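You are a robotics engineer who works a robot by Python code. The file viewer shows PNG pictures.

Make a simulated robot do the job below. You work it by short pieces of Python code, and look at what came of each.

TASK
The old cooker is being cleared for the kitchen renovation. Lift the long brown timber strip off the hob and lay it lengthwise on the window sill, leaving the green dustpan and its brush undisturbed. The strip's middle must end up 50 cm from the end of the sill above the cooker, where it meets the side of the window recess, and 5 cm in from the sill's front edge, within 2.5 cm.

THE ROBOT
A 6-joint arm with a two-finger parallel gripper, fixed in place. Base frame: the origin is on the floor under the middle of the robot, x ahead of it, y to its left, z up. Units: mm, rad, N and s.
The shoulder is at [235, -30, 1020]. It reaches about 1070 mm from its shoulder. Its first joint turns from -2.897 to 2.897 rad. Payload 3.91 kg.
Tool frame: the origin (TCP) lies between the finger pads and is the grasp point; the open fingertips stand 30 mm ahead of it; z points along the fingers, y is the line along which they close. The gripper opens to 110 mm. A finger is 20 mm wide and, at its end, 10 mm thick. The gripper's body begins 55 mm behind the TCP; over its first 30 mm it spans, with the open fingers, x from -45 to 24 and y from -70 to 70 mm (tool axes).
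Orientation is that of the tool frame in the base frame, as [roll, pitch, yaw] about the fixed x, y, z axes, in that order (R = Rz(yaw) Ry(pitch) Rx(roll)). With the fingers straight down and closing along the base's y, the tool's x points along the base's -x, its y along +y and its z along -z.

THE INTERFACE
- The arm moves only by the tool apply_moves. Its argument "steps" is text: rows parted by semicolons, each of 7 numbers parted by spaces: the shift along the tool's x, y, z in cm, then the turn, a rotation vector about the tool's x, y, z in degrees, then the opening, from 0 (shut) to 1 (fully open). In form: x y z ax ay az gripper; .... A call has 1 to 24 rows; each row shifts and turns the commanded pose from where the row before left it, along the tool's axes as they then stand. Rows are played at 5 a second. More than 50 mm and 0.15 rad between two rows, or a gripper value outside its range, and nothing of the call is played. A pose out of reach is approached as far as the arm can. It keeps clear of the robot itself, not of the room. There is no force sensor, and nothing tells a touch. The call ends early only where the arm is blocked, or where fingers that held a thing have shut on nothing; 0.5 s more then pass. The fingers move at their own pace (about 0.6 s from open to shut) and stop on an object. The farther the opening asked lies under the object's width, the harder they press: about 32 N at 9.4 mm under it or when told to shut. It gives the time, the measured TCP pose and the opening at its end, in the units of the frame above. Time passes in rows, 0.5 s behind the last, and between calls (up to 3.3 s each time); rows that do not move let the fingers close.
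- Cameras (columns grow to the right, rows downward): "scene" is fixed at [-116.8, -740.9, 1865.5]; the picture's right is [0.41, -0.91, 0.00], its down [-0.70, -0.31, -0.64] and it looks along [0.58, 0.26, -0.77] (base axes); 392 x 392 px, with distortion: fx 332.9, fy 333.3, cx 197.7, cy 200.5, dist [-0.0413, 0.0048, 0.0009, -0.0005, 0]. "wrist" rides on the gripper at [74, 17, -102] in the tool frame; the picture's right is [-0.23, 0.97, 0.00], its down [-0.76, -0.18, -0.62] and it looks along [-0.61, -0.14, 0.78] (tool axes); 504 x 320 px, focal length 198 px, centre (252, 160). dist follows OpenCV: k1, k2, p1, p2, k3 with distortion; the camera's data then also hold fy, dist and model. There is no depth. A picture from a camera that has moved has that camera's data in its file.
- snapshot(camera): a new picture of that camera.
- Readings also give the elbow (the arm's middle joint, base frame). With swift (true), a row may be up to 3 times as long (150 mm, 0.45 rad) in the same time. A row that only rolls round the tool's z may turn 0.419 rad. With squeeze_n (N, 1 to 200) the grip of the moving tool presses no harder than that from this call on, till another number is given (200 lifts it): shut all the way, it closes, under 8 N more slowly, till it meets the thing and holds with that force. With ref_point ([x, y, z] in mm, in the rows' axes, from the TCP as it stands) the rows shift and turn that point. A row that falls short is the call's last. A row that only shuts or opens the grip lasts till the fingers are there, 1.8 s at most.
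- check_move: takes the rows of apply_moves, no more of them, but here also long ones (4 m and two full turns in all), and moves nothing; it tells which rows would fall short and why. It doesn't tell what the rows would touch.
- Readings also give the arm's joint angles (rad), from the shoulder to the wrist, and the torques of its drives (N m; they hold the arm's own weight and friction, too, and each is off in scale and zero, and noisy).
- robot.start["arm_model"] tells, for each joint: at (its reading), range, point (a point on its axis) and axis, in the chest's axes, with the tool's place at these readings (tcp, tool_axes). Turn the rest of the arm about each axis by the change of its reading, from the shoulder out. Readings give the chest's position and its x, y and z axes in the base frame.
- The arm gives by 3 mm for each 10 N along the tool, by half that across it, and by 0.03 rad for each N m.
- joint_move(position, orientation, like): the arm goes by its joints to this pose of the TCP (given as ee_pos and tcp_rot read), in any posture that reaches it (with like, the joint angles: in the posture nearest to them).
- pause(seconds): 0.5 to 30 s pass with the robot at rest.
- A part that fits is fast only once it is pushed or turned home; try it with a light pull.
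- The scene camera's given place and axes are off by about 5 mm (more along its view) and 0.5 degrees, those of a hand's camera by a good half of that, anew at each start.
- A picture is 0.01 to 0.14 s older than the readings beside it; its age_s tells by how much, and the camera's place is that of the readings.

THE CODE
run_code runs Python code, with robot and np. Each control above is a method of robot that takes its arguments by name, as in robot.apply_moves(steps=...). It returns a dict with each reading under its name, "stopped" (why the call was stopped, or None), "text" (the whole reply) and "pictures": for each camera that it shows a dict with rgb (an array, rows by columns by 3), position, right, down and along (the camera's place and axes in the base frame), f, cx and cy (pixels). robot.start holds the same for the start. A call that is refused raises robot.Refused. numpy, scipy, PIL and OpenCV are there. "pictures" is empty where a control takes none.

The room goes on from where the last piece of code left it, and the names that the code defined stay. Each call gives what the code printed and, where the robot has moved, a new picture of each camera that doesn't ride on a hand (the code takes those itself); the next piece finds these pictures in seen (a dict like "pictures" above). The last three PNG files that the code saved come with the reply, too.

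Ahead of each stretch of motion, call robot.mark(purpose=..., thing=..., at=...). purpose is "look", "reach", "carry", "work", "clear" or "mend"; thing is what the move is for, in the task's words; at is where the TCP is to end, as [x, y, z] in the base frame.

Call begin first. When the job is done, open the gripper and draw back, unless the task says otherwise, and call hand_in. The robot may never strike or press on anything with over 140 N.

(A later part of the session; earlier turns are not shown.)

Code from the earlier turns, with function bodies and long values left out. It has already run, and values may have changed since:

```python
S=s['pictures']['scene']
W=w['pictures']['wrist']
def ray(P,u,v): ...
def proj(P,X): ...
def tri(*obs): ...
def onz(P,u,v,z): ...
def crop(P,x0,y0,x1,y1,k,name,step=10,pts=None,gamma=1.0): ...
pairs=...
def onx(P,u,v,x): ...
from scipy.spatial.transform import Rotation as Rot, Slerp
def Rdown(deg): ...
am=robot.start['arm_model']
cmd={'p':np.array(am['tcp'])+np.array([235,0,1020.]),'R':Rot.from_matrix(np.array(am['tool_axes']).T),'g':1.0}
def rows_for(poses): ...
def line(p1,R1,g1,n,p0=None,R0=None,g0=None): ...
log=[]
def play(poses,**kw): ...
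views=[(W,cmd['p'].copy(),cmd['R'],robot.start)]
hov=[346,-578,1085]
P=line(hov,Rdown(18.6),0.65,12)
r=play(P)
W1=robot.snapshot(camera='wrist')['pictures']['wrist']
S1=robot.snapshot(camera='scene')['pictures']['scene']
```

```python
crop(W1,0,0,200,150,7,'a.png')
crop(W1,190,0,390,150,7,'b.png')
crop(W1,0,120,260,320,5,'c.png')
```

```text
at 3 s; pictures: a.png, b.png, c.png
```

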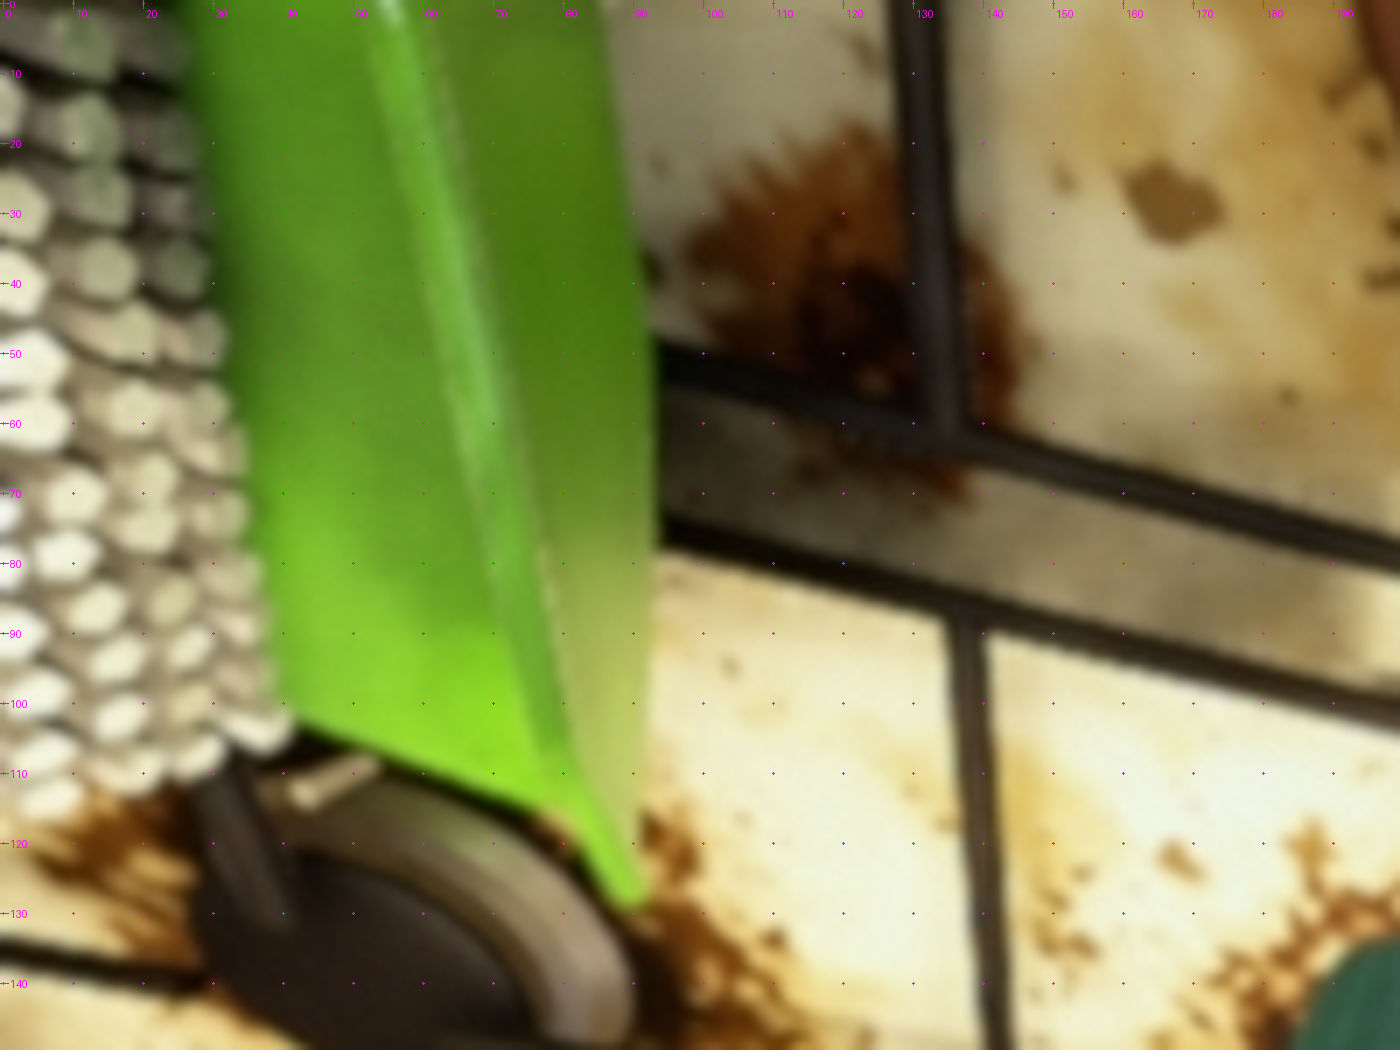

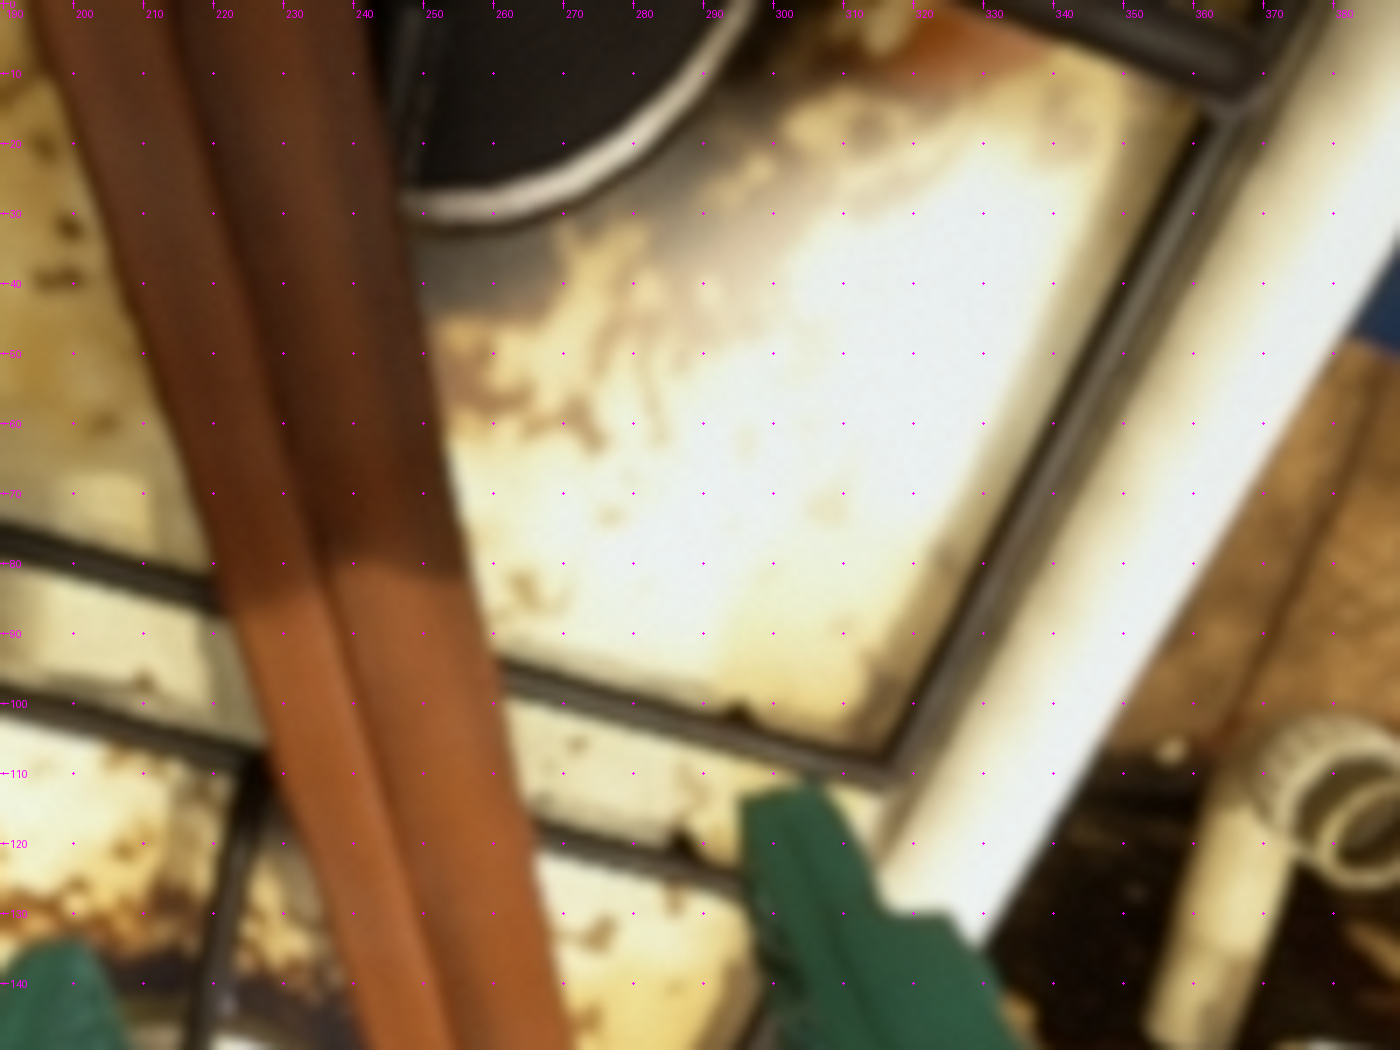

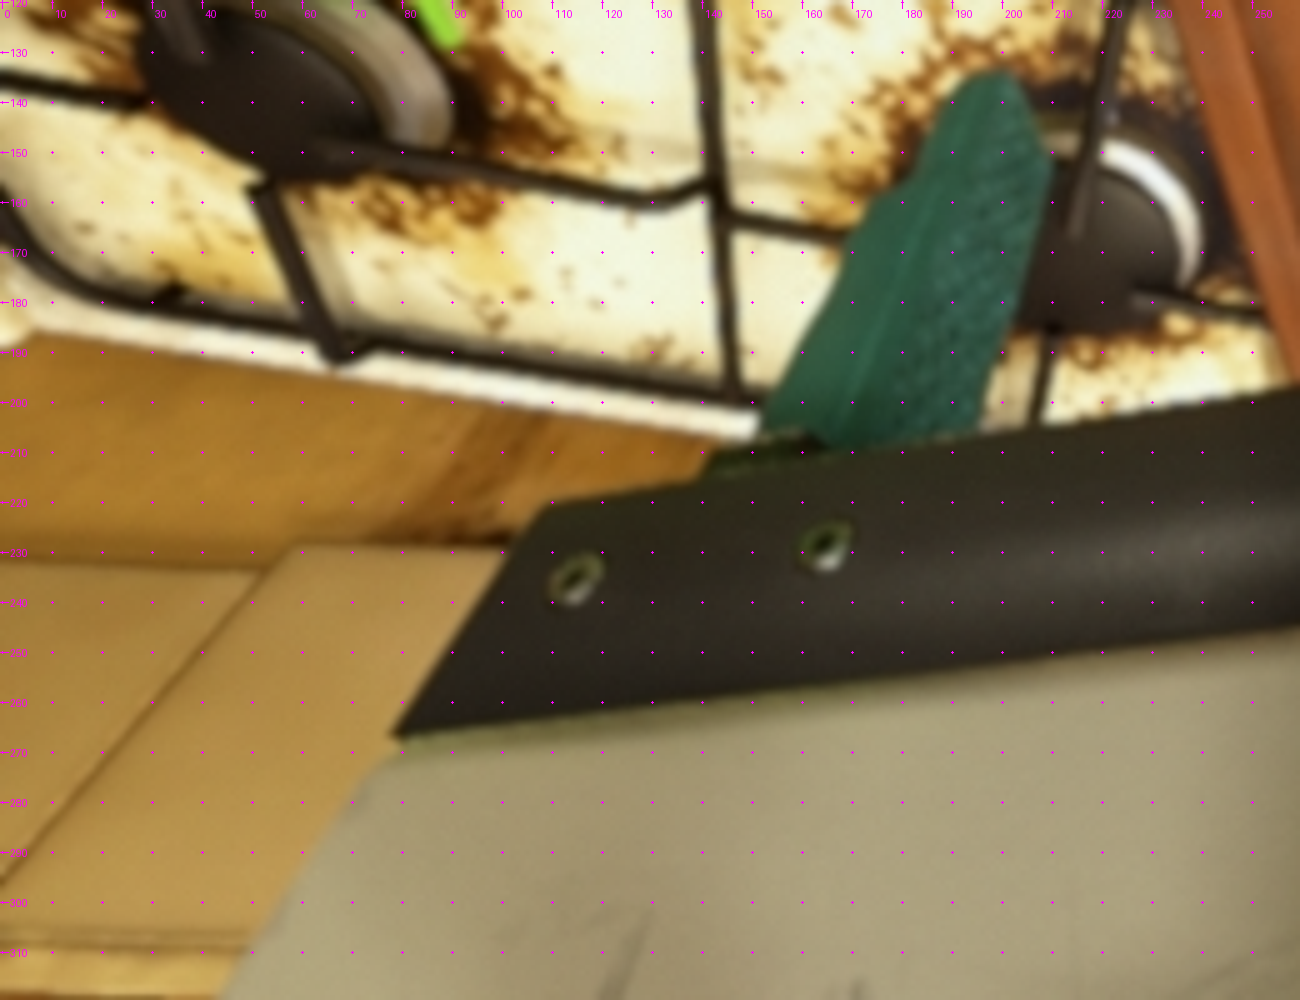

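```python
crop(W1,330,50,504,200,7,'d.png')
crop(W,290,30,430,150,8,'e.png')
crop(W,0,110,170,320,6,'f.png')
```

```text
at 3 s; pictures: d.png, e.png, f.png
```

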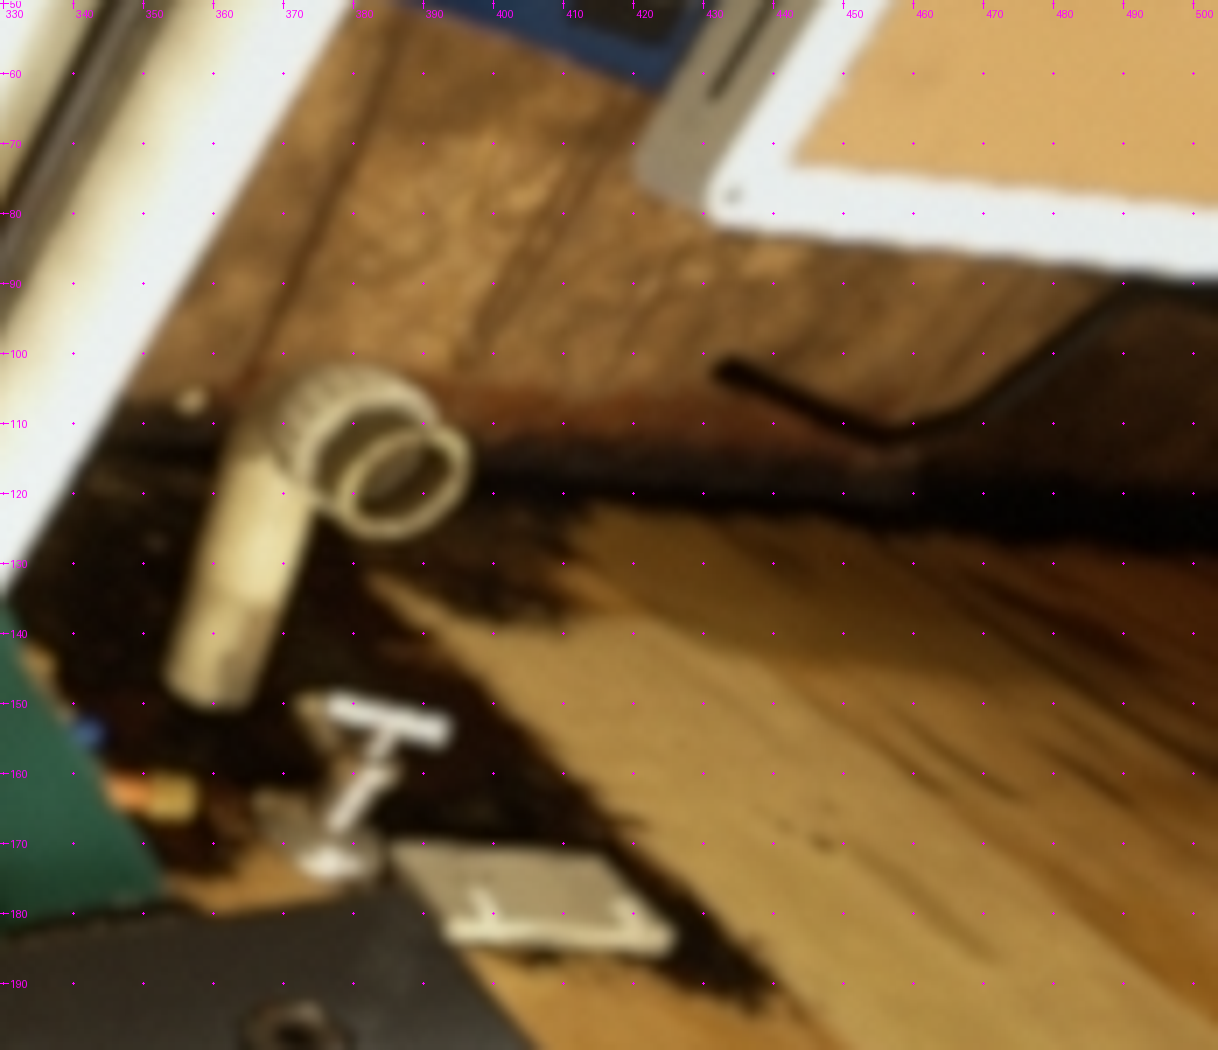

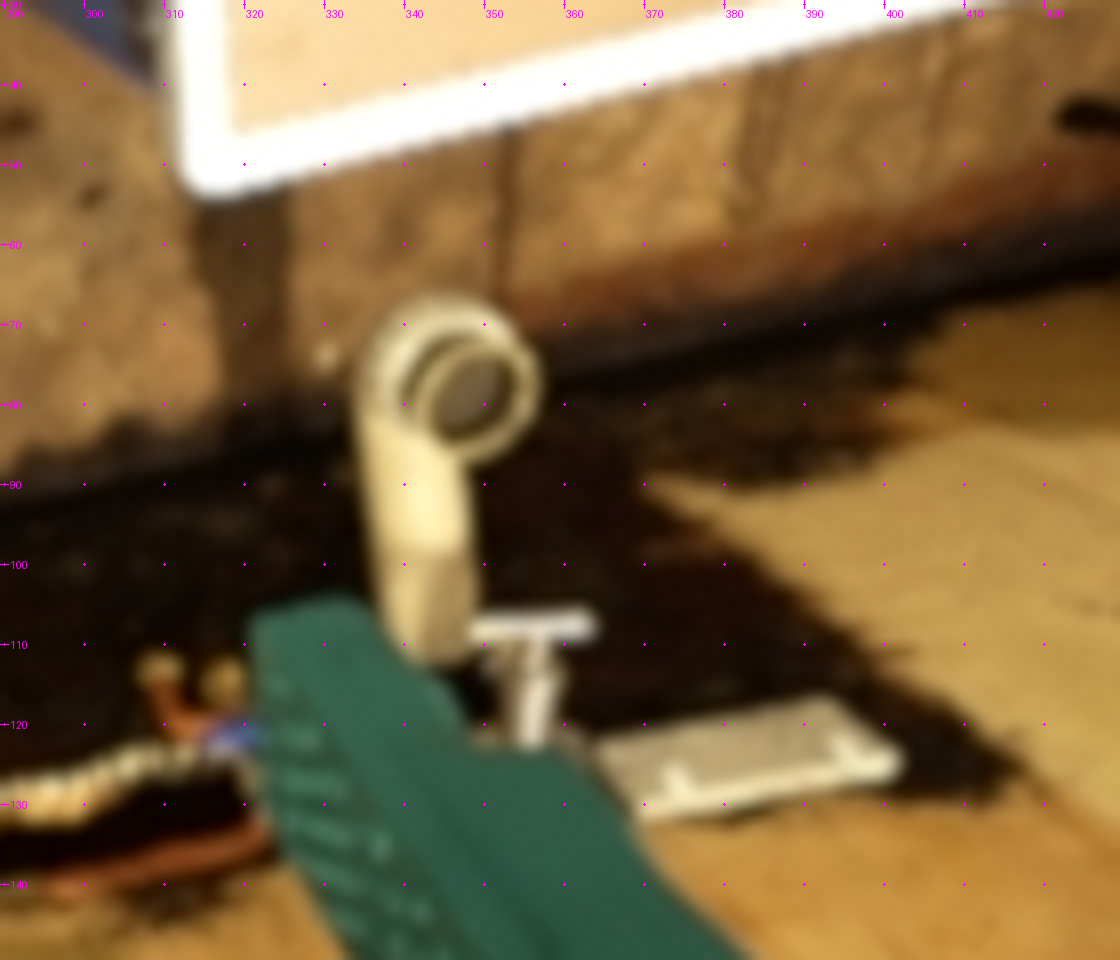

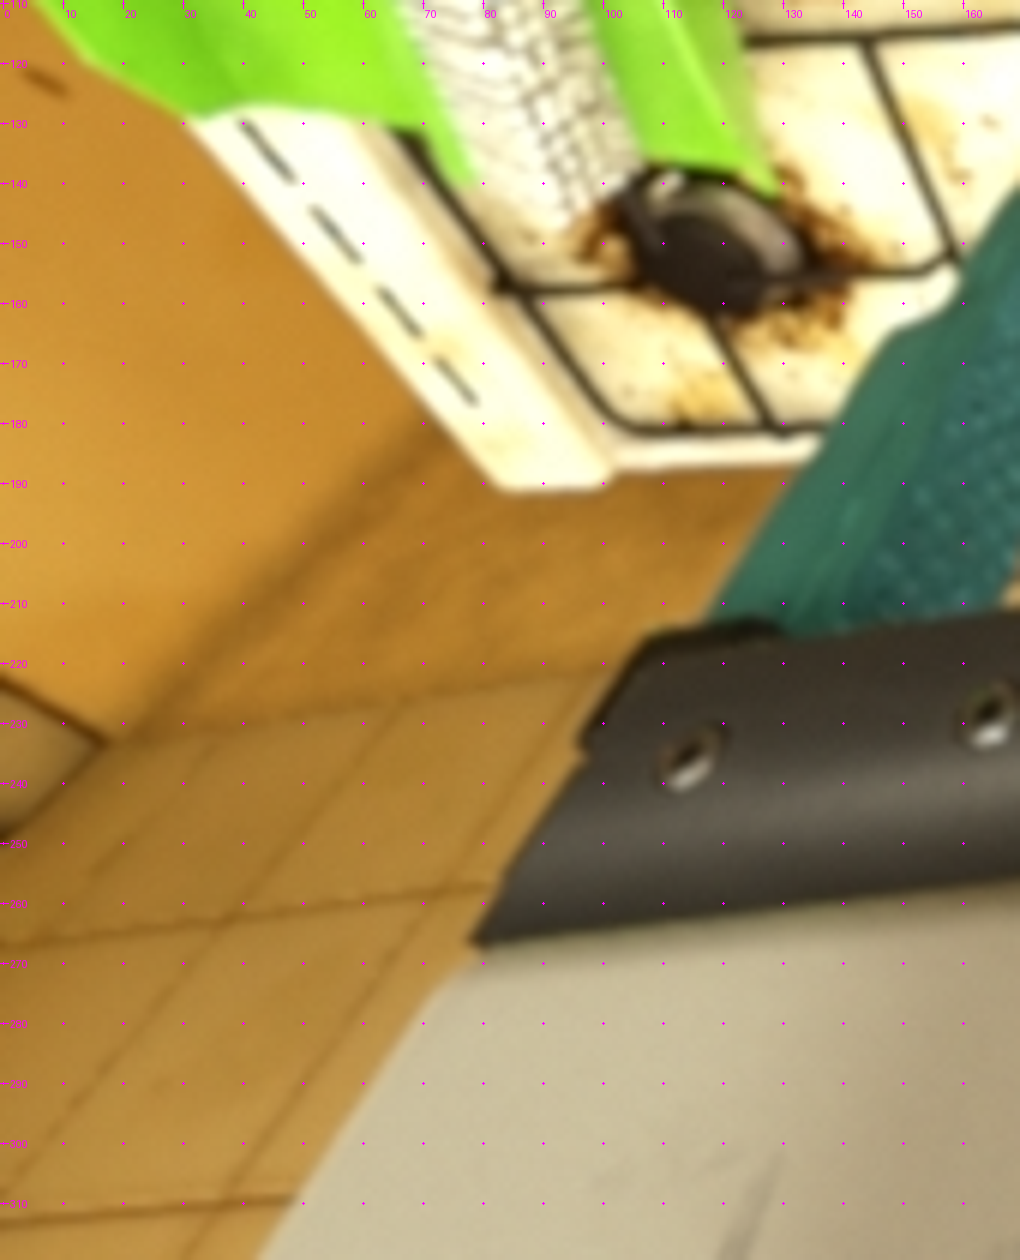

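```python
crop(S,110,230,230,350,9,'g.png')
crop(S,272,220,392,340,9,'h.png')
crop(S1,170,160,250,270,10,'i.png')
```

```text
at 3 s; pictures: g.png, h.png, i.png
```

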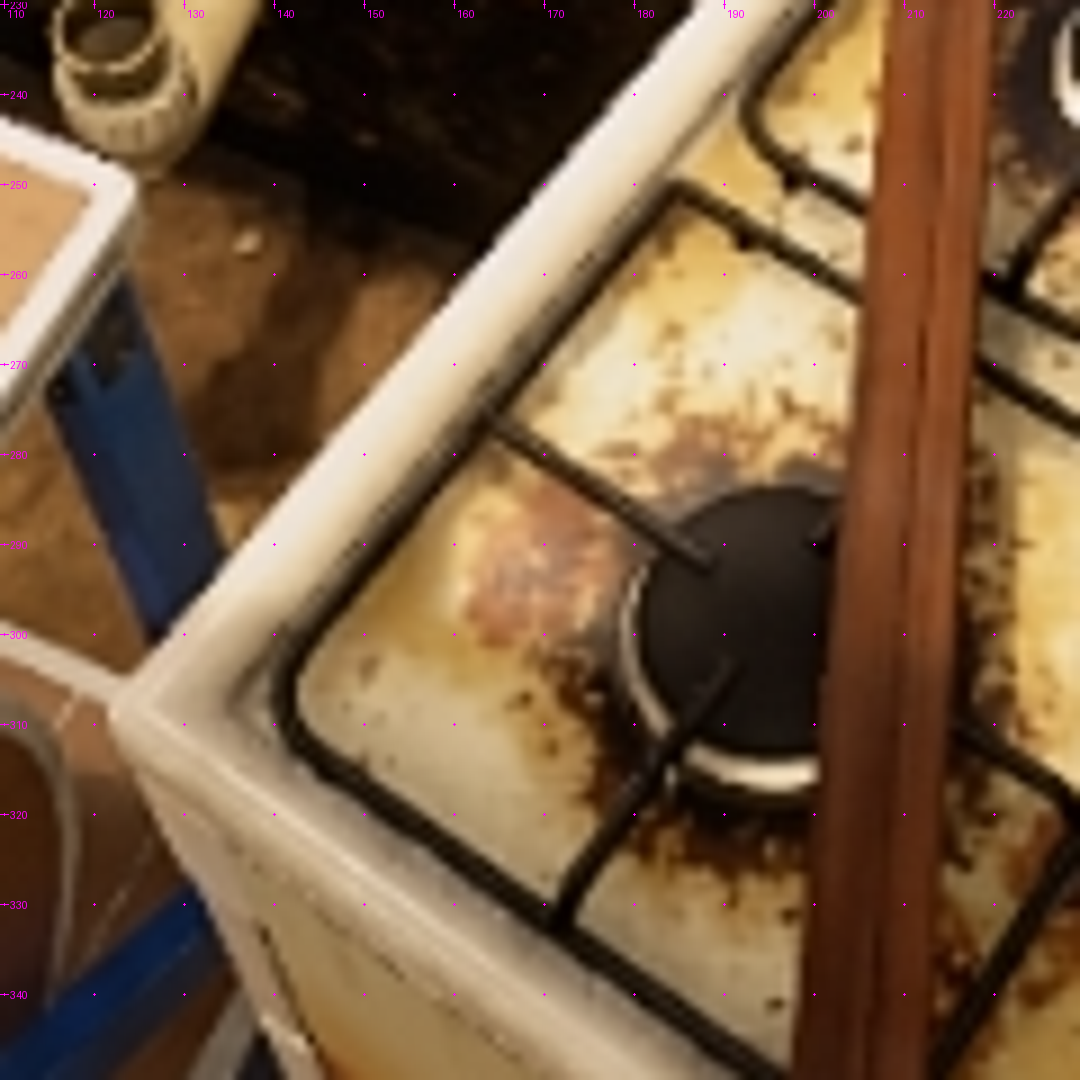

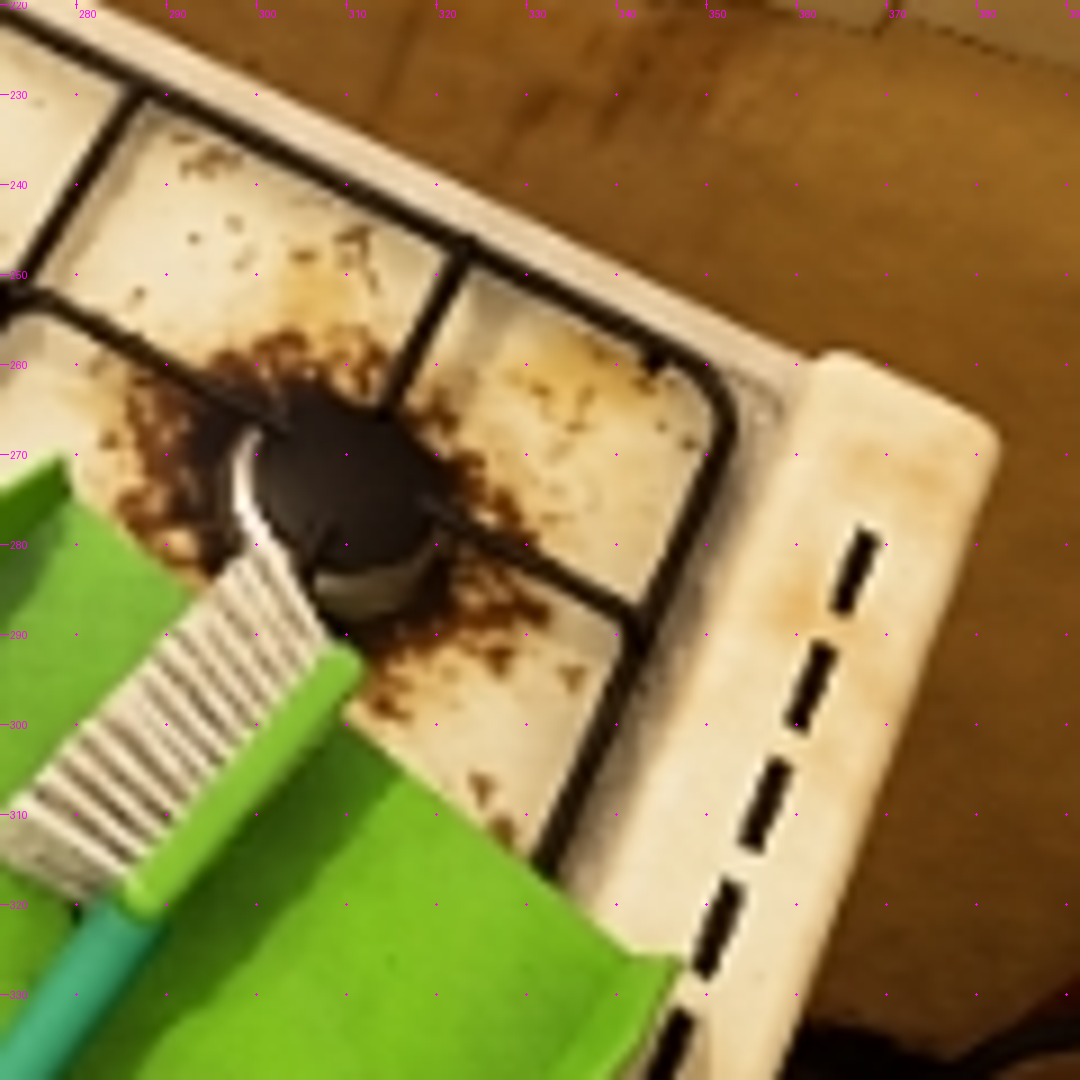

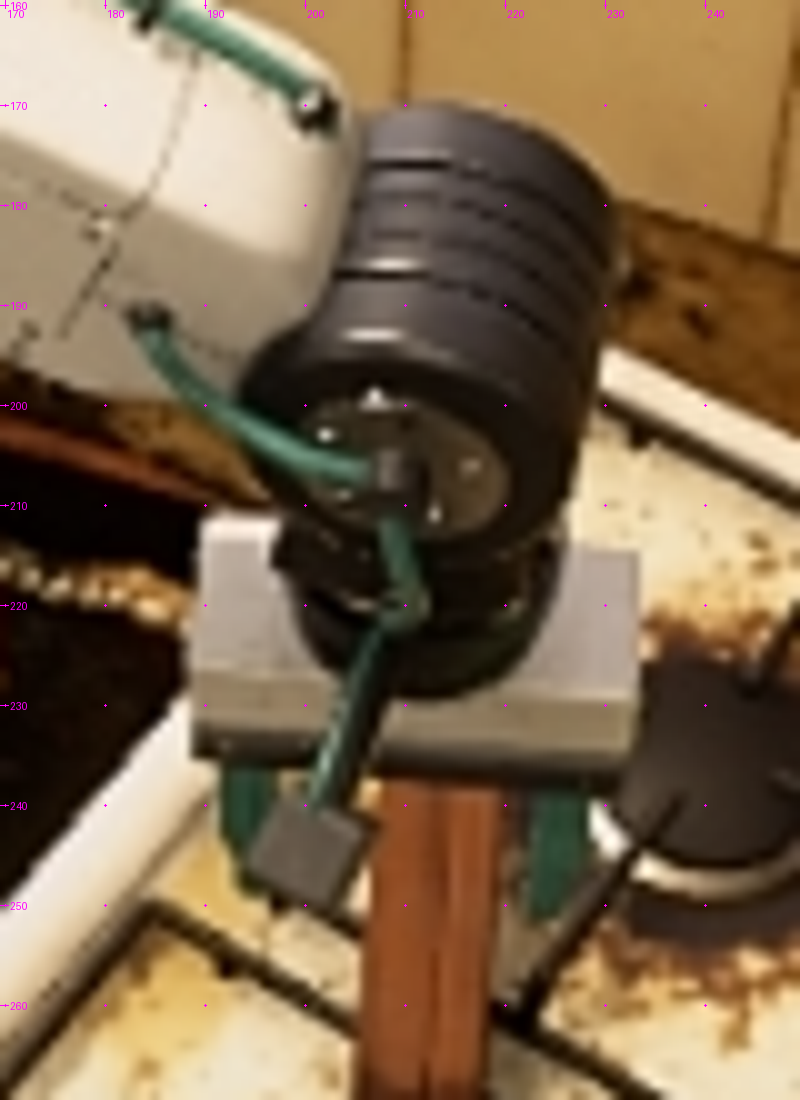

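```python
from scipy.optimize import least_squares
obs={
'Tmid':{'S':(255.5,281),'W0':(143.8,115.3),'W1':(137.4,86.3)},
'Tmid2':{'S':(250.5,290.3),'W0':(137.6,104.6),'W1':(135,62.5)},
'spot':{'S':(233,296.4),'W0':(146.2,85),'W1':(167,28.5)},
'spot2':{'S':(252.3,264.7),'W0':(164.3,129.8),'W1':(167.8,122.5)},
'foot':{'S':(233.5,203.3),'W0':(232.8,175)},
'foot2':{'S':(197.5,249.7),'W0':(222.5,109.5),'W1':(287,119.3)},
'foot3':{'S':(192.2,256.3),'W0':(221.2,98.2),'W1':(295.2,101.5)},
'foot4':{'S':(344,260),'W1':(34,177.8)},
'corner':{'S':(184.6,250.3),'W0':(232.2,98.8),'W1':(316.3,111)},
'prong':{'S':(237.3,239.4),'W0':(193.8,146.7),'W1':(214.2,166.3)},
'prong2':{'S':(234.3,230.3),'W0':(203.8,151.2),'W1':(226,178.3)},
'prong3':{'S':(188.5,292.3),'W0':(177.3,51.2)},
'prong4':{'S':(191,303),'W0':(162.8,37.5)},
'Tfar2':{'S':(287,229.6),'W1':(146.2,198.3)},
'pantip':{'S':(278.3,270.3),'W0':(128.8,142),'W1':(89.6,128.5)},
'slot':{'S':(368,278.6),'W0':(78.8,176.8)},
'slot2':{'S':(361.5,295.8),'W0':(66.3,161.3)},
'slot3':{'S':(356.5,309),'W0':(55.5,148.5)},
'pipe':{'S':(121.7,232.2),'W0':(349,79.5),'W1':(387,118.3)},
'tap':{'S':(129,207),'W0':(356,107.8),'W1':(385,152.2)},
'crumb':{'S':(137,256.3),'W0':(330.2,74),'W1':(356.8,106.7)},
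'table':{'S':(119.8,251.5),'W0':(318.7,46.5),'W1':(442.3,72.8)},
'sw':{'S':(124.6,184),'W0':(374.2,127),'W1':(398.8,179)},
'swc':{'S':(130.5,191.7),'W0':(364,122.5),'W1':(385,170)},
'stain':{'S':(114.3,219.5),'W0':(369.5,90),'W1':(381.5,131.3)},
'tile1':{'S':(246.3,183.7),'W0':(240.3,195.5)},
'tile2':{'S':(285,196.5),'W0':(202,201.2)},
'tile4':{'S':(369,223),'W1':(58,228.5)},
}
cams={'S':S,'W0':W,'W1':W1}
def adj(P,t,rv):
    M=np.stack([P['right'],P['down'],P['along']],1)
    M2=M@Rot.from_rotvec(np.radians(rv)).as_matrix()
    Q=dict(P);Q['position']=P['position']+M@t;Q['right'],Q['down'],Q['along']=M2.T
    Q['cx']=P['cx']-.5;Q['cy']=P['cy']-.5
    return Q
def BA(extra=None,ex0=[]):
    names=list(obs); wn=[k for k in cams if k!='S']
    X0=np.array([tri(*[(cams[c],*uv) for c,uv in obs[n].items()])[0] for n in names])
    nc=12+6*len(wn)
    sig=np.array([5,5,8,.5,.5,.5,3,3,3,.3,.3,.3]+[.6,.6,.6,.13,.13,.13]*len(wn))
    def mk(x):
        C={'S':adj(S,x[0:3],x[3:6])}
        for i,k in enumerate(wn):
            e=x[12+6*i:18+6*i]; C[k]=adj(cams[k],x[6:9]+e[:3],x[9:12]+e[3:])
        return C
    def res(x):
        C=mk(x);X=x[nc:nc+3*len(names)].reshape(-1,3);r=[x[:nc]/sig]
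        for c in C:
            idx=[i for i,n in enumerate(names) if c in obs[n]]
            if idx: r.append(((proj(C[c],X[idx])-np.array([obs[names[i]][c] for i in idx]))/.4).ravel())
        if extra: r.append(extra(C,dict(zip(names,X)),x[nc+3*len(names):]))
        return np.concatenate(r)
    sol=least_squares(res,np.r_[np.zeros(nc),X0.ravel(),ex0],loss='soft_l1',f_scale=2,x_scale='jac')
    x=sol.x;C=mk(x);X=x[nc:nc+3*len(names)].reshape(-1,3)
    sd=np.sqrt(np.diag(np.linalg.inv(sol.jac.T@sol.jac)))
    print('cost',sol.cost,np.round(x[:nc],2).tolist())
    for i,n in enumerate(names):
        print(n,X[i],sd[nc+3*i:nc+3*i+3],[round(float(np.linalg.norm(proj(C[c],X[i])[0]-uv)),1) for c,uv in obs[n].items()])
    print('extra',np.round(x[nc+3*len(names):],2).tolist(),sd[nc+3*len(names):])
    return C,dict(zip(names,X)),x
C,X,xs=BA()
```

```text
cost 73.41578522651815 [9.48, 0.88, 7.82, -0.35, -0.02, -0.05, 1.66, -1.26, -2.39, 0.0, -0.14, 0.17, 0.13, -0.08, -0.06, -0.04, 0.11, 0.01, -0.07, 0.03, -0.03, 0.04, -0.14, 0.02]
Tmid [ 369.5 -726.   925.4] [3.2 3.5 4.8] [0.8, 0.4, 0.2]
Tmid2 [ 339.7 -721.6  925.4] [3.2 3.5 4.7] [0.7, 0.8, 0.4]
spot [ 302.1 -679.8  916.8] [3.1 3.3 4.5] [0.0, 0.2, 0.1]
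spot2 [ 424.8 -699.3  916.4] [3.4 3.4 4.8] [0.3, 0.2, 0.2]
foot [ 631.5 -559.5  922.3] [4.7 3.2 5.8] [0.1, 0.1]
foot2 [ 403.1 -519.5  917.1] [3.2 3.  4.4] [0.5, 0.7, 0.6]
foot3 [ 374.5 -513.5  916.6] [3.1 3.  4.3] [0.3, 0.3, 0.3]
foot4 [ 560.6 -963.5  920.6] [4.  4.6 4.8] [0.4, 0.2]
corner [ 379.6 -484.6  929.2] [3.1 2.9 4.1] [0.2, 0.3, 0.3]
prong [ 479.5 -626.3  946.7] [3.5 3.1 4.5] [1.0, 0.3, 0.2]
prong2 [ 504.3 -606.7  946.6] [3.7 3.  4.5] [0.3, 0.8, 0.2]
prong3 [ 248.6 -561.2  948.6] [3.1 3.1 4.5] [0.4, 0.3]
prong4 [ 220.6 -579.6  946.8] [3.1 3.2 4.4] [0.5, 0.3]
Tfar2 [ 593.6 -765.9  927. ] [4.4 3.7 4.9] [0.2, 0.1]
pantip [ 413.6 -778.5  966.3] [3.3 3.7 4.3] [0.7, 0.5, 0.1]
slot [  507.1 -1035.5   943.5] [4.2 5.1 5.4] [0.1, 0.1]
slot2 [  444.1 -1024.7   942.2] [4.  5.  5.3] [0.0, 0.0]
slot3 [  397.2 -1016.4   942.8] [3.8 4.9 5.2] [0.0, 0.0]
pipe [570.5 -36.  496. ] [ 6.2  5.3 10.6] [0.2, 0.1, 0.3]
tap [679.3 -24.  564.6] [ 6.9  5.4 10.1] [0.1, 0.0, 0.0]
crumb [600.9 -57.6 294.2] [ 7.9  7.1 17.1] [6.5, 0.6, 2.4]
table [ 335.  -246.6  824.8] [3.6 3.1 4.8] [0.3, 0.1, 0.1]
sw [751.8  31.6 635. ] [7.3 5.6 9.4] [0.2, 0.2, 0.1]
swc [762.3  16.6 571.4] [ 7.8  5.9 10.6] [0.3, 0.3, 0.0]
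stain [776.1 202.7 209.2] [10.8 10.2 19.2] [0.4, 0.5, 0.3]
tile1 [ 754.9 -568.1  905.8] [5.8 3.5 6.4] [0.1, 0.1]
tile2 [ 752.9 -721.5  905.8] [5.5 3.9 6. ] [0.2, 0.2]
tile4 [  756.2 -1026.5   906.6] [5.1 5.2 5.4] [0.1, 0.1]
extra [] []
at 3 s; pictures: none, as the robot has not moved
```

```python
obs.pop('crumb',None)
for n in ['Tmid','spot','foot2','corner','prong','prong2','table','sw']:
    print(n,tri((W,*obs[n]['W0']),(W1,*obs[n]['W1'])))
def tool(i,pts): 
    _,p,R,_=views[i]; return p+R.apply(np.array(pts,float))
def tips(g,hw=10,th=10): return [(sx*hw,sy*(g/2+t),30) for sx in(-1,1) for sy in(-1,1) for t in (0,th)]
crop(W1,170,100,350,200,7,'a.png',pts=proj(C['W1'],tool(1,tips(71.3))))
crop(S,85,160,175,220,12,'b.png',pts=proj(C['S'],tool(0,tips(110)+[(74,17,-102)])))
crop(S1,180,200,240,265,14,'c.png',pts=proj(C['S'],tool(1,tips(71.3)+[(74,17,-102)])))
```

```text
Tmid (array([ 366.9, -720.2,  936.2]), [0.6, 0.6])
spot (array([ 302.7, -678.3,  924.1]), [1.4, 1.4])
foot2 (array([ 402.6, -521.9,  920.5]), [0.8, 0.8])
corner (array([ 378.8, -487.2,  932.1]), [1.0, 1.0])
prong (array([ 476.3, -625.7,  952.7]), [0.6, 0.6])
prong2 (array([ 499.3, -606.3,  951.7]), [1.0, 1.0])
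table (array([ 334.2, -251.9,  828.2]), [0.5, 0.5])
sw (array([741.3,  20.8, 643.8]), [0.2, 0.2])
at 3 s; pictures: a.png, b.png, c.png
```

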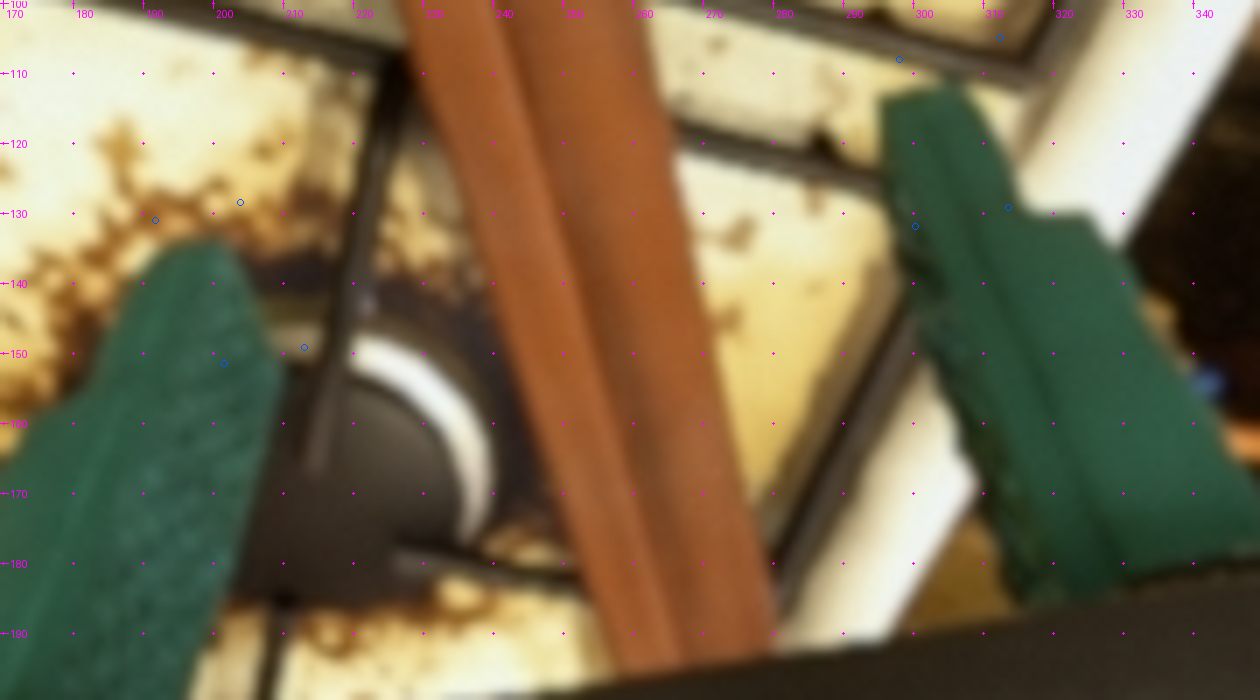

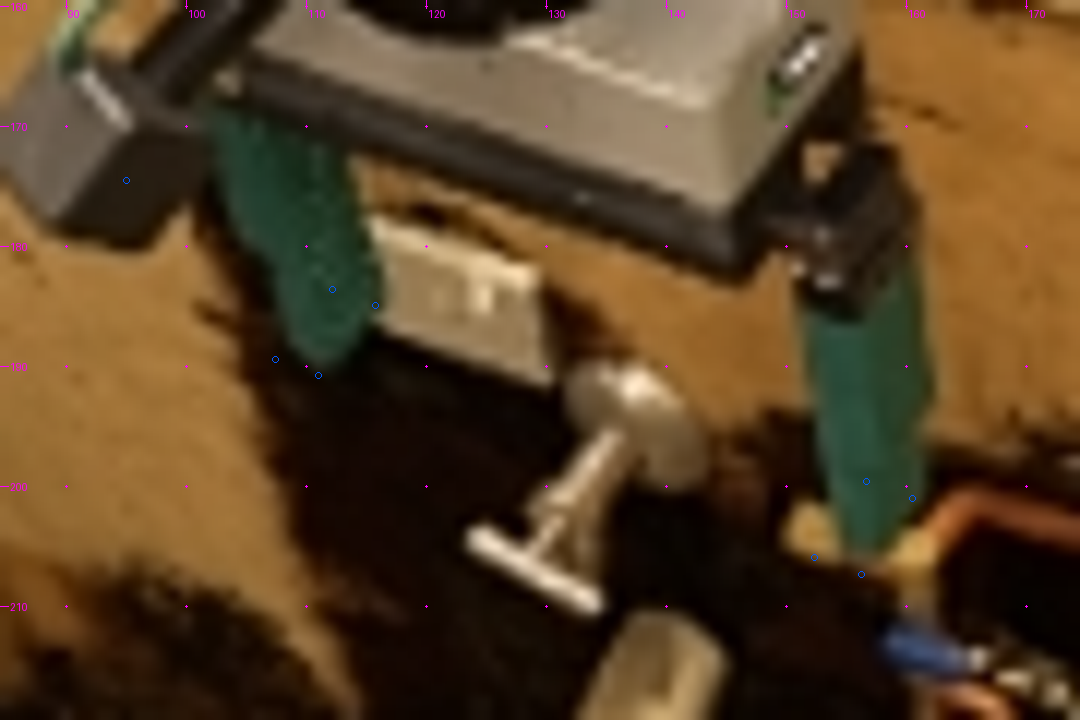

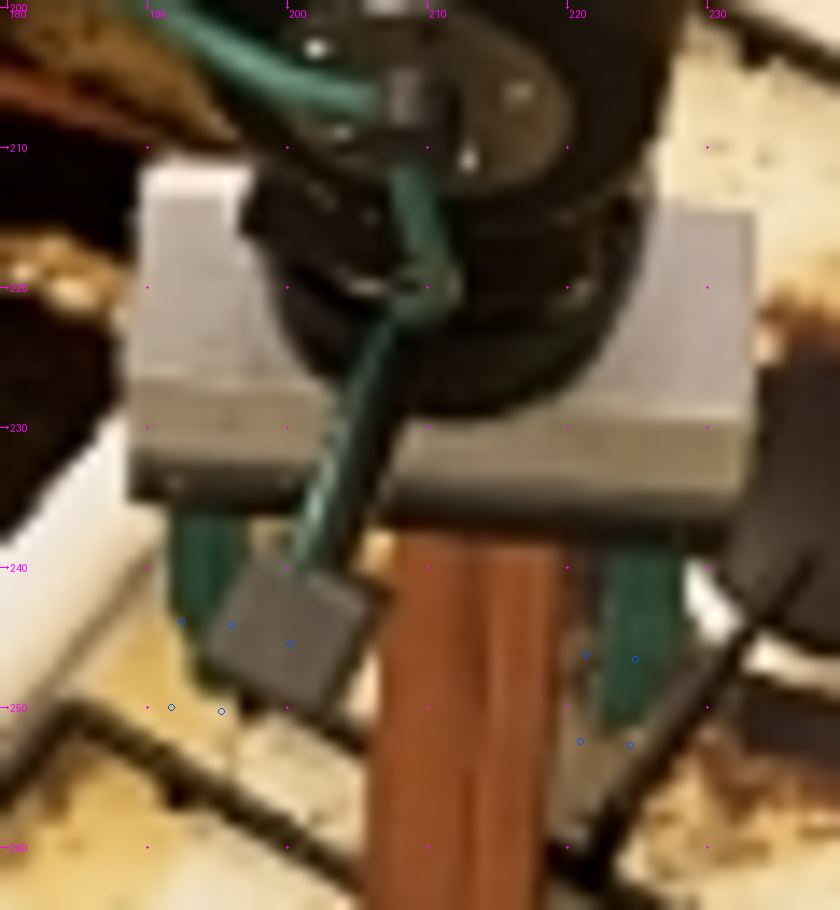

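```python
from scipy.ndimage import map_coordinates, gaussian_filter1d
def edge(P,p0,p1,n=12,hw=2.5,ch=lambda a:a.mean(2),sign=0):
    I=ch(P['rgb'].astype(float));p0=np.array(p0,float);p1=np.array(p1,float)
    t=(p1-p0)/np.linalg.norm(p1-p0);nn=np.array([-t[1],t[0]]);s=np.arange(-hw-2,hw+2.01,.1);out=[]
    for a in np.linspace(0,1,n):
        c=p0+(p1-p0)*a
        pr=np.mean([map_coordinates(I,[(c+t*k)[1]+s*nn[1],(c+t*k)[0]+s*nn[0]],order=3,mode='nearest') for k in (-2,-1,0,1,2)],0)
        g=gaussian_filter1d(pr,4,order=1); g=np.abs(g) if sign==0 else g*sign; g[np.abs(s)>hw]=-1e9
        out.append(c+nn*s[np.argmax(g)])
    return np.array(out)
def lres(P,pts,A,d):
    n=np.cross(np.array(A)-P['position'],d);n/=np.linalg.norm(n)
    return np.array([ray(P,*p)[1]@n*P['f'] for p in pts])
L={'front':{'S':edge(S1,(60,89),(380,182.7),sign=-1,hw=3),'W0':edge(W,(445,219),(498,213),n=3,sign=1)},
   'back':{'S':edge(S1,(150,95.3),(382,158.2),sign=1),'W0':edge(W,(447,242.5),(498,236.7),n=3,sign=-1)}}
print(L)
fing=[('W1',1,1,1,71.3,(295,113.3)),('W0',0,1,1,110,(320.3,105.8)),('W1',1,1,-1,71.3,(202,133.3)),('W0',0,1,-1,110,(178.5,138)),('W1',1,-1,-1,71.3,(210.4,151.5)),('W0',0,-1,-1,110,(189.2,156)),
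('S',0,1,1,110,(111.8,190.7)),('S',0,1,-1,110,(154.2,205.3)),('S',1,1,-1,71.3,(222.3,251.2))]
# tile joints: index k (y = y0 + k*pitch), top/bottom
tiles=[('S',2,0,(175.2,161.5)),('S',1,0,(209.6,172.5)),('S',0,0,(246.3,183.9)),('S',-1,0,(285,196.5)),('S',-2,0,(325.8,209.5)),('S',-3,0,(369,223.3)),
('S',3,1,(137.8,119)),('S',2,1,(172.8,129.5)),('S',1,1,(210.8,140.5)),('S',-1,1,(294.2,165.5)),('S',-2,1,(340.2,179)),('S',-3,1,(389.3,193.7)),
('W0',4,0,(417.5,167)),('W0',4,1,(457.5,207)),('W0',5,0,(469.5,159)),('W0',0,0,(240.3,195.5)),('W0',-1,0,(202,201.2)),('W1',-3,0,(58,228.5))]
for k in ('tile1','tile2','tile4'): obs.pop(k,None)
def extra(C,X,e):
    hw,tz,wx,y0,pitch,zb,zt,yaw,sx,sz,bx=e[:11]; r=[(hw-8.5)/1.5,(tz-29.7)/.6]
    for c,i,a,b,g,uv in fing: r+=list((proj(C[c],tool(i,[(a*hw,b*g/2,tz)]))[0]-uv)/.6)
    d=np.array([np.sin(np.radians(yaw)),np.cos(np.radians(yaw)),0])
    for c,k,t,uv in tiles: r+=list((proj(C[c],np.array([wx,y0,zt if t else zb])+d*k*pitch)[0]-uv)/.5)
    for c,p in L['front'].items(): r+=list(lres(C[c],p,[sx,-500,sz],d)/.5)
    for c,p in L['back'].items(): r+=list(lres(C[c],p,[bx,-500,sz],d)/.5)
    for grp in (['Tmid','Tmid2','corner','Tfar2'],['prong','prong2','prong3','prong4'],['foot','foot2','foot3','foot4']):
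        z=np.array([X[n][2] for n in grp]); r+=list((z-z.mean())/1.)
    return np.array(r)
e0=[8.5,30,750,-565,152,910,1070,0,755,1100,885]
C,X,xs=BA(extra,e0)
```

```text
{'front': {'S': array([[ 59.4,  91. ],
       [ 88.7,  99. ],
       [117.8, 107.3],
       [147. , 115.5],
       [176.2, 123.7],
       [205.4, 131.9],
       [234.4, 140.6],
       [263.5, 149. ],
       [292.6, 157.4],
       [321.7, 166. ],
       [350.8, 174.5],
       [379.9, 183.1]]), 'W0': array([[445. , 219.2],
       [471.5, 216.2],
       [498. , 213.1]])}, 'back': {'S': array([[150. ,  95.2],
       [171.1, 100.9],
       [192.3, 106.4],
       [213.4, 112.2],
       [234.4, 117.9],
       [255.5, 123.7],
       [276.6, 129.3],
       [297.7, 135.1],
       [318.8, 140.9],
       [339.8, 146.9],
       [360.9, 152.7],
       [381.9, 158.6]]), 'W0': array([[447. , 242.3],
       [472.5, 239.5],
       [498. , 236.8]])}}
cost 40.55695285339069 [4.35, 0.15, 5.48, -0.48, 0.12, 0.15, 4.06, -2.75, -4.61, 0.13, -0.26, 0.37, 0.41, 0.33, -0.12, -0.0, 0.04, -0.02, -0.26, -0.44, -0.03, 0.03, -0.09, 0.08]
Tmid [ 364.9 -723.7  926.3] [1.2 1.2 2.2] [0.8, 0.5, 0.2]
Tmid2 [ 335.2 -719.3  926.3] [1.  1.1 2.2] [0.8, 0.8, 0.4]
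spot [ 298.  -677.7  916.7] [0.9 1.1 2.8] [0.1, 0.2, 0.1]
spot2 [ 420.9 -697.8  916. ] [1.8 1.3 3.1] [0.3, 0.2, 0.2]
foot [ 630.7 -558.9  918.5] [2.4 1.5 2.2] [0.2, 0.2]
foot2 [ 399.4 -517.8  918.1] [1.3 0.8 2.1] [0.4, 0.6, 0.6]
foot3 [ 370.7 -511.7  918. ] [1.1 0.8 2.1] [0.2, 0.4, 0.4]
foot4 [ 556.4 -963.9  918.7] [2.3 2.2 2.1] [0.3, 0.2]
corner [ 377.3 -482.   927. ] [1.2 0.9 2.1] [0.1, 0.5, 0.4]
prong [ 475.6 -624.8  946.8] [1.8 0.9 2.1] [1.0, 0.3, 0.2]
prong2 [ 500.4 -605.3  946.8] [1.9 0.9 2.1] [0.3, 0.8, 0.2]
prong3 [ 245.2 -559.   947.2] [1.  1.  2.2] [0.5, 0.3]
prong4 [ 216.9 -577.   946.9] [1.  1.  2.1] [0.5, 0.3]
Tfar2 [ 589.5 -765.1  926.4] [2.5 1.6 2.2] [0.2, 0.2]
pantip [ 409.4 -777.1  965.9] [1.6 1.7 2.3] [0.6, 0.5, 0.1]
slot [  501.9 -1034.9   943.2] [2.6 2.8 3.1] [0.2, 0.2]
slot2 [  438.8 -1023.8   942. ] [2.3 2.6 3. ] [0.0, 0.0]
slot3 [  391.8 -1015.3   942.8] [2.1 2.6 3. ] [0.0, 0.0]
pipe [567.1 -35.8 498.4] [4.3 4.4 7.7] [0.2, 0.1, 0.1]
tap [675.8 -24.4 566.8] [5.  4.6 7.4] [0.2, 0.1, 0.1]
table [ 332.5 -244.1  825.4] [1.6 1.6 2.6] [0.3, 0.1, 0.2]
sw [748.5  30.6 636.9] [5.4 4.8 6.6] [0.1, 0.1, 0.0]
swc [758.7  15.5 573.6] [5.9 5.1 7.7] [0.2, 0.4, 0.1]
stain [770.8 199.6 215.1] [ 8.3  8.8 14.7] [0.3, 0.4, 0.2]
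extra [9.24, 29.73, 750.81, -567.47, 152.97, 905.22, 1069.02, 0.2, 744.01, 1105.79, 863.43] [0.3 0.6 2.9 1.5 0.8 2.7 2.2 0.2 4.7 3.7 5.5]
at 3 s; pictures: none, as the robot has not moved
```

```python
gch=lambda a:a[...,1]
rat=lambda a:100*(a[...,0]+10)/(a[...,1]+10)
E={'neg':{'W1':edge(W1,(197.5,10),(255.5,188),n=14,ch=gch),'W0':edge(W,(132,58),(238,175),n=10,ch=gch),'S':edge(S,(222.3,195),(210,380),n=14,ch=gch)},
   'pos':{'W1':edge(W1,(249,38),(278,180),n=14,ch=gch),'W0':edge(W,(186,90),(252,169),n=10,ch=gch),'S':edge(S,(210.8,204),(194.3,380),n=14,ch=gch)}}
crop(W1,170,0,330,200,5,'a.png',pts=np.r_[E['neg']['W1'],E['pos']['W1']])
def fitline(d):
    def r(x): 
        dd=np.array([np.cos(np.radians(x[2])),np.sin(np.radians(x[2])),0])
        return np.concatenate([lres(C[c],p,[350,x[0],x[1]],dd) for c,p in d.items()])
    s=least_squares(r,[-580,960,18],loss='soft_l1',f_scale=.4);return np.round(s.x,2).tolist(),np.round(s.fun,1)
for k in E: print(k,fitline(E[k]))
u=np.array([np.cos(np.radians(18.6)),np.sin(np.radians(18.6)),0]);v=np.array([-u[1],u[0],0]);O=np.array([346,-578,0])
for c in C: print(c,(C[c]['position']-O)@v,C[c]['position'][2])
for z in (950,960,970):
  for k in E:
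    print(z,k,{c:round(float(np.median([(onz(C[c],*p,z)-O)@v for p in E[k][c]])),1) for c in E[k]})
print(tri((C['S'],222.6,182.7),(C['W0'],253.5,189.6)),tri((C['S'],212.8,182.9),(C['W0'],262.5,184)))
crop(S,185,365,220,392,28,'b.png',step=5,gamma=.7)
crop(W,230,160,275,200,22,'c.png',step=5,gamma=.8)
```

```text
neg ([-606.87, 967.95, 18.48], array([ 0.2, -0.2,  0.1, -0.2, -0.4, -0.4,  0. ,  1.6, -1.5,  1. , -0.6,
       -0.1, -0.4,  0.4, -0.2,  0.2, -0.1, -0.1, -0. ,  2.5,  0.8,  1.7,
       -0.1, -0.1,  0.4,  0.4, -0.5, -0.5,  0.5,  0.6,  0.5, -0.9, -0.5,
        1.7,  1.6,  0.9,  0. , -0.2]))
pos ([-565.69, 952.03, 18.32], array([-0.3, -0.1,  0.2,  0.5,  0.3, -0.2,  0. ,  0.2,  0.3,  0.3, -0. ,
        0.1,  0.1, -0.7,  0.2, -0.1,  0.1, -0. ,  0.1, -0.3,  0. , -2.7,
       -0.1,  0.2, -0.1, -1.8, -0.3, -0.3, -0.2, -0.2,  0.4, -0.1,  1.4,
       -0.7,  0.1, -0.2, -0.1, -0.4]))
S -10.78122040250068 1861.1804213926735
W0 222.07885124159938 1407.8825394254293
W1 19.73126850064369 1188.6484443174982
950 neg {'W1': -32.4, 'W0': -38.9, 'S': -30.5}
950 pos {'W1': 10.0, 'W0': 9.0, 'S': 11.3}
960 neg {'W1': -30.2, 'W0': -33.2, 'S': -30.3}
960 pos {'W1': 10.4, 'W0': 13.7, 'S': 11.1}
970 neg {'W1': -28.0, 'W0': -27.5, 'S': -30.1}
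970 pos {'W1': 10.8, 'W0': 18.4, 'S': 10.8}
(array([ 669.8, -497.8,  963.1]), [0.3, 0.3]) (array([ 656.7, -464.7,  959. ]), [0.5, 0.5])
at 3 s; pictures: a.png, b.png, c.png
```

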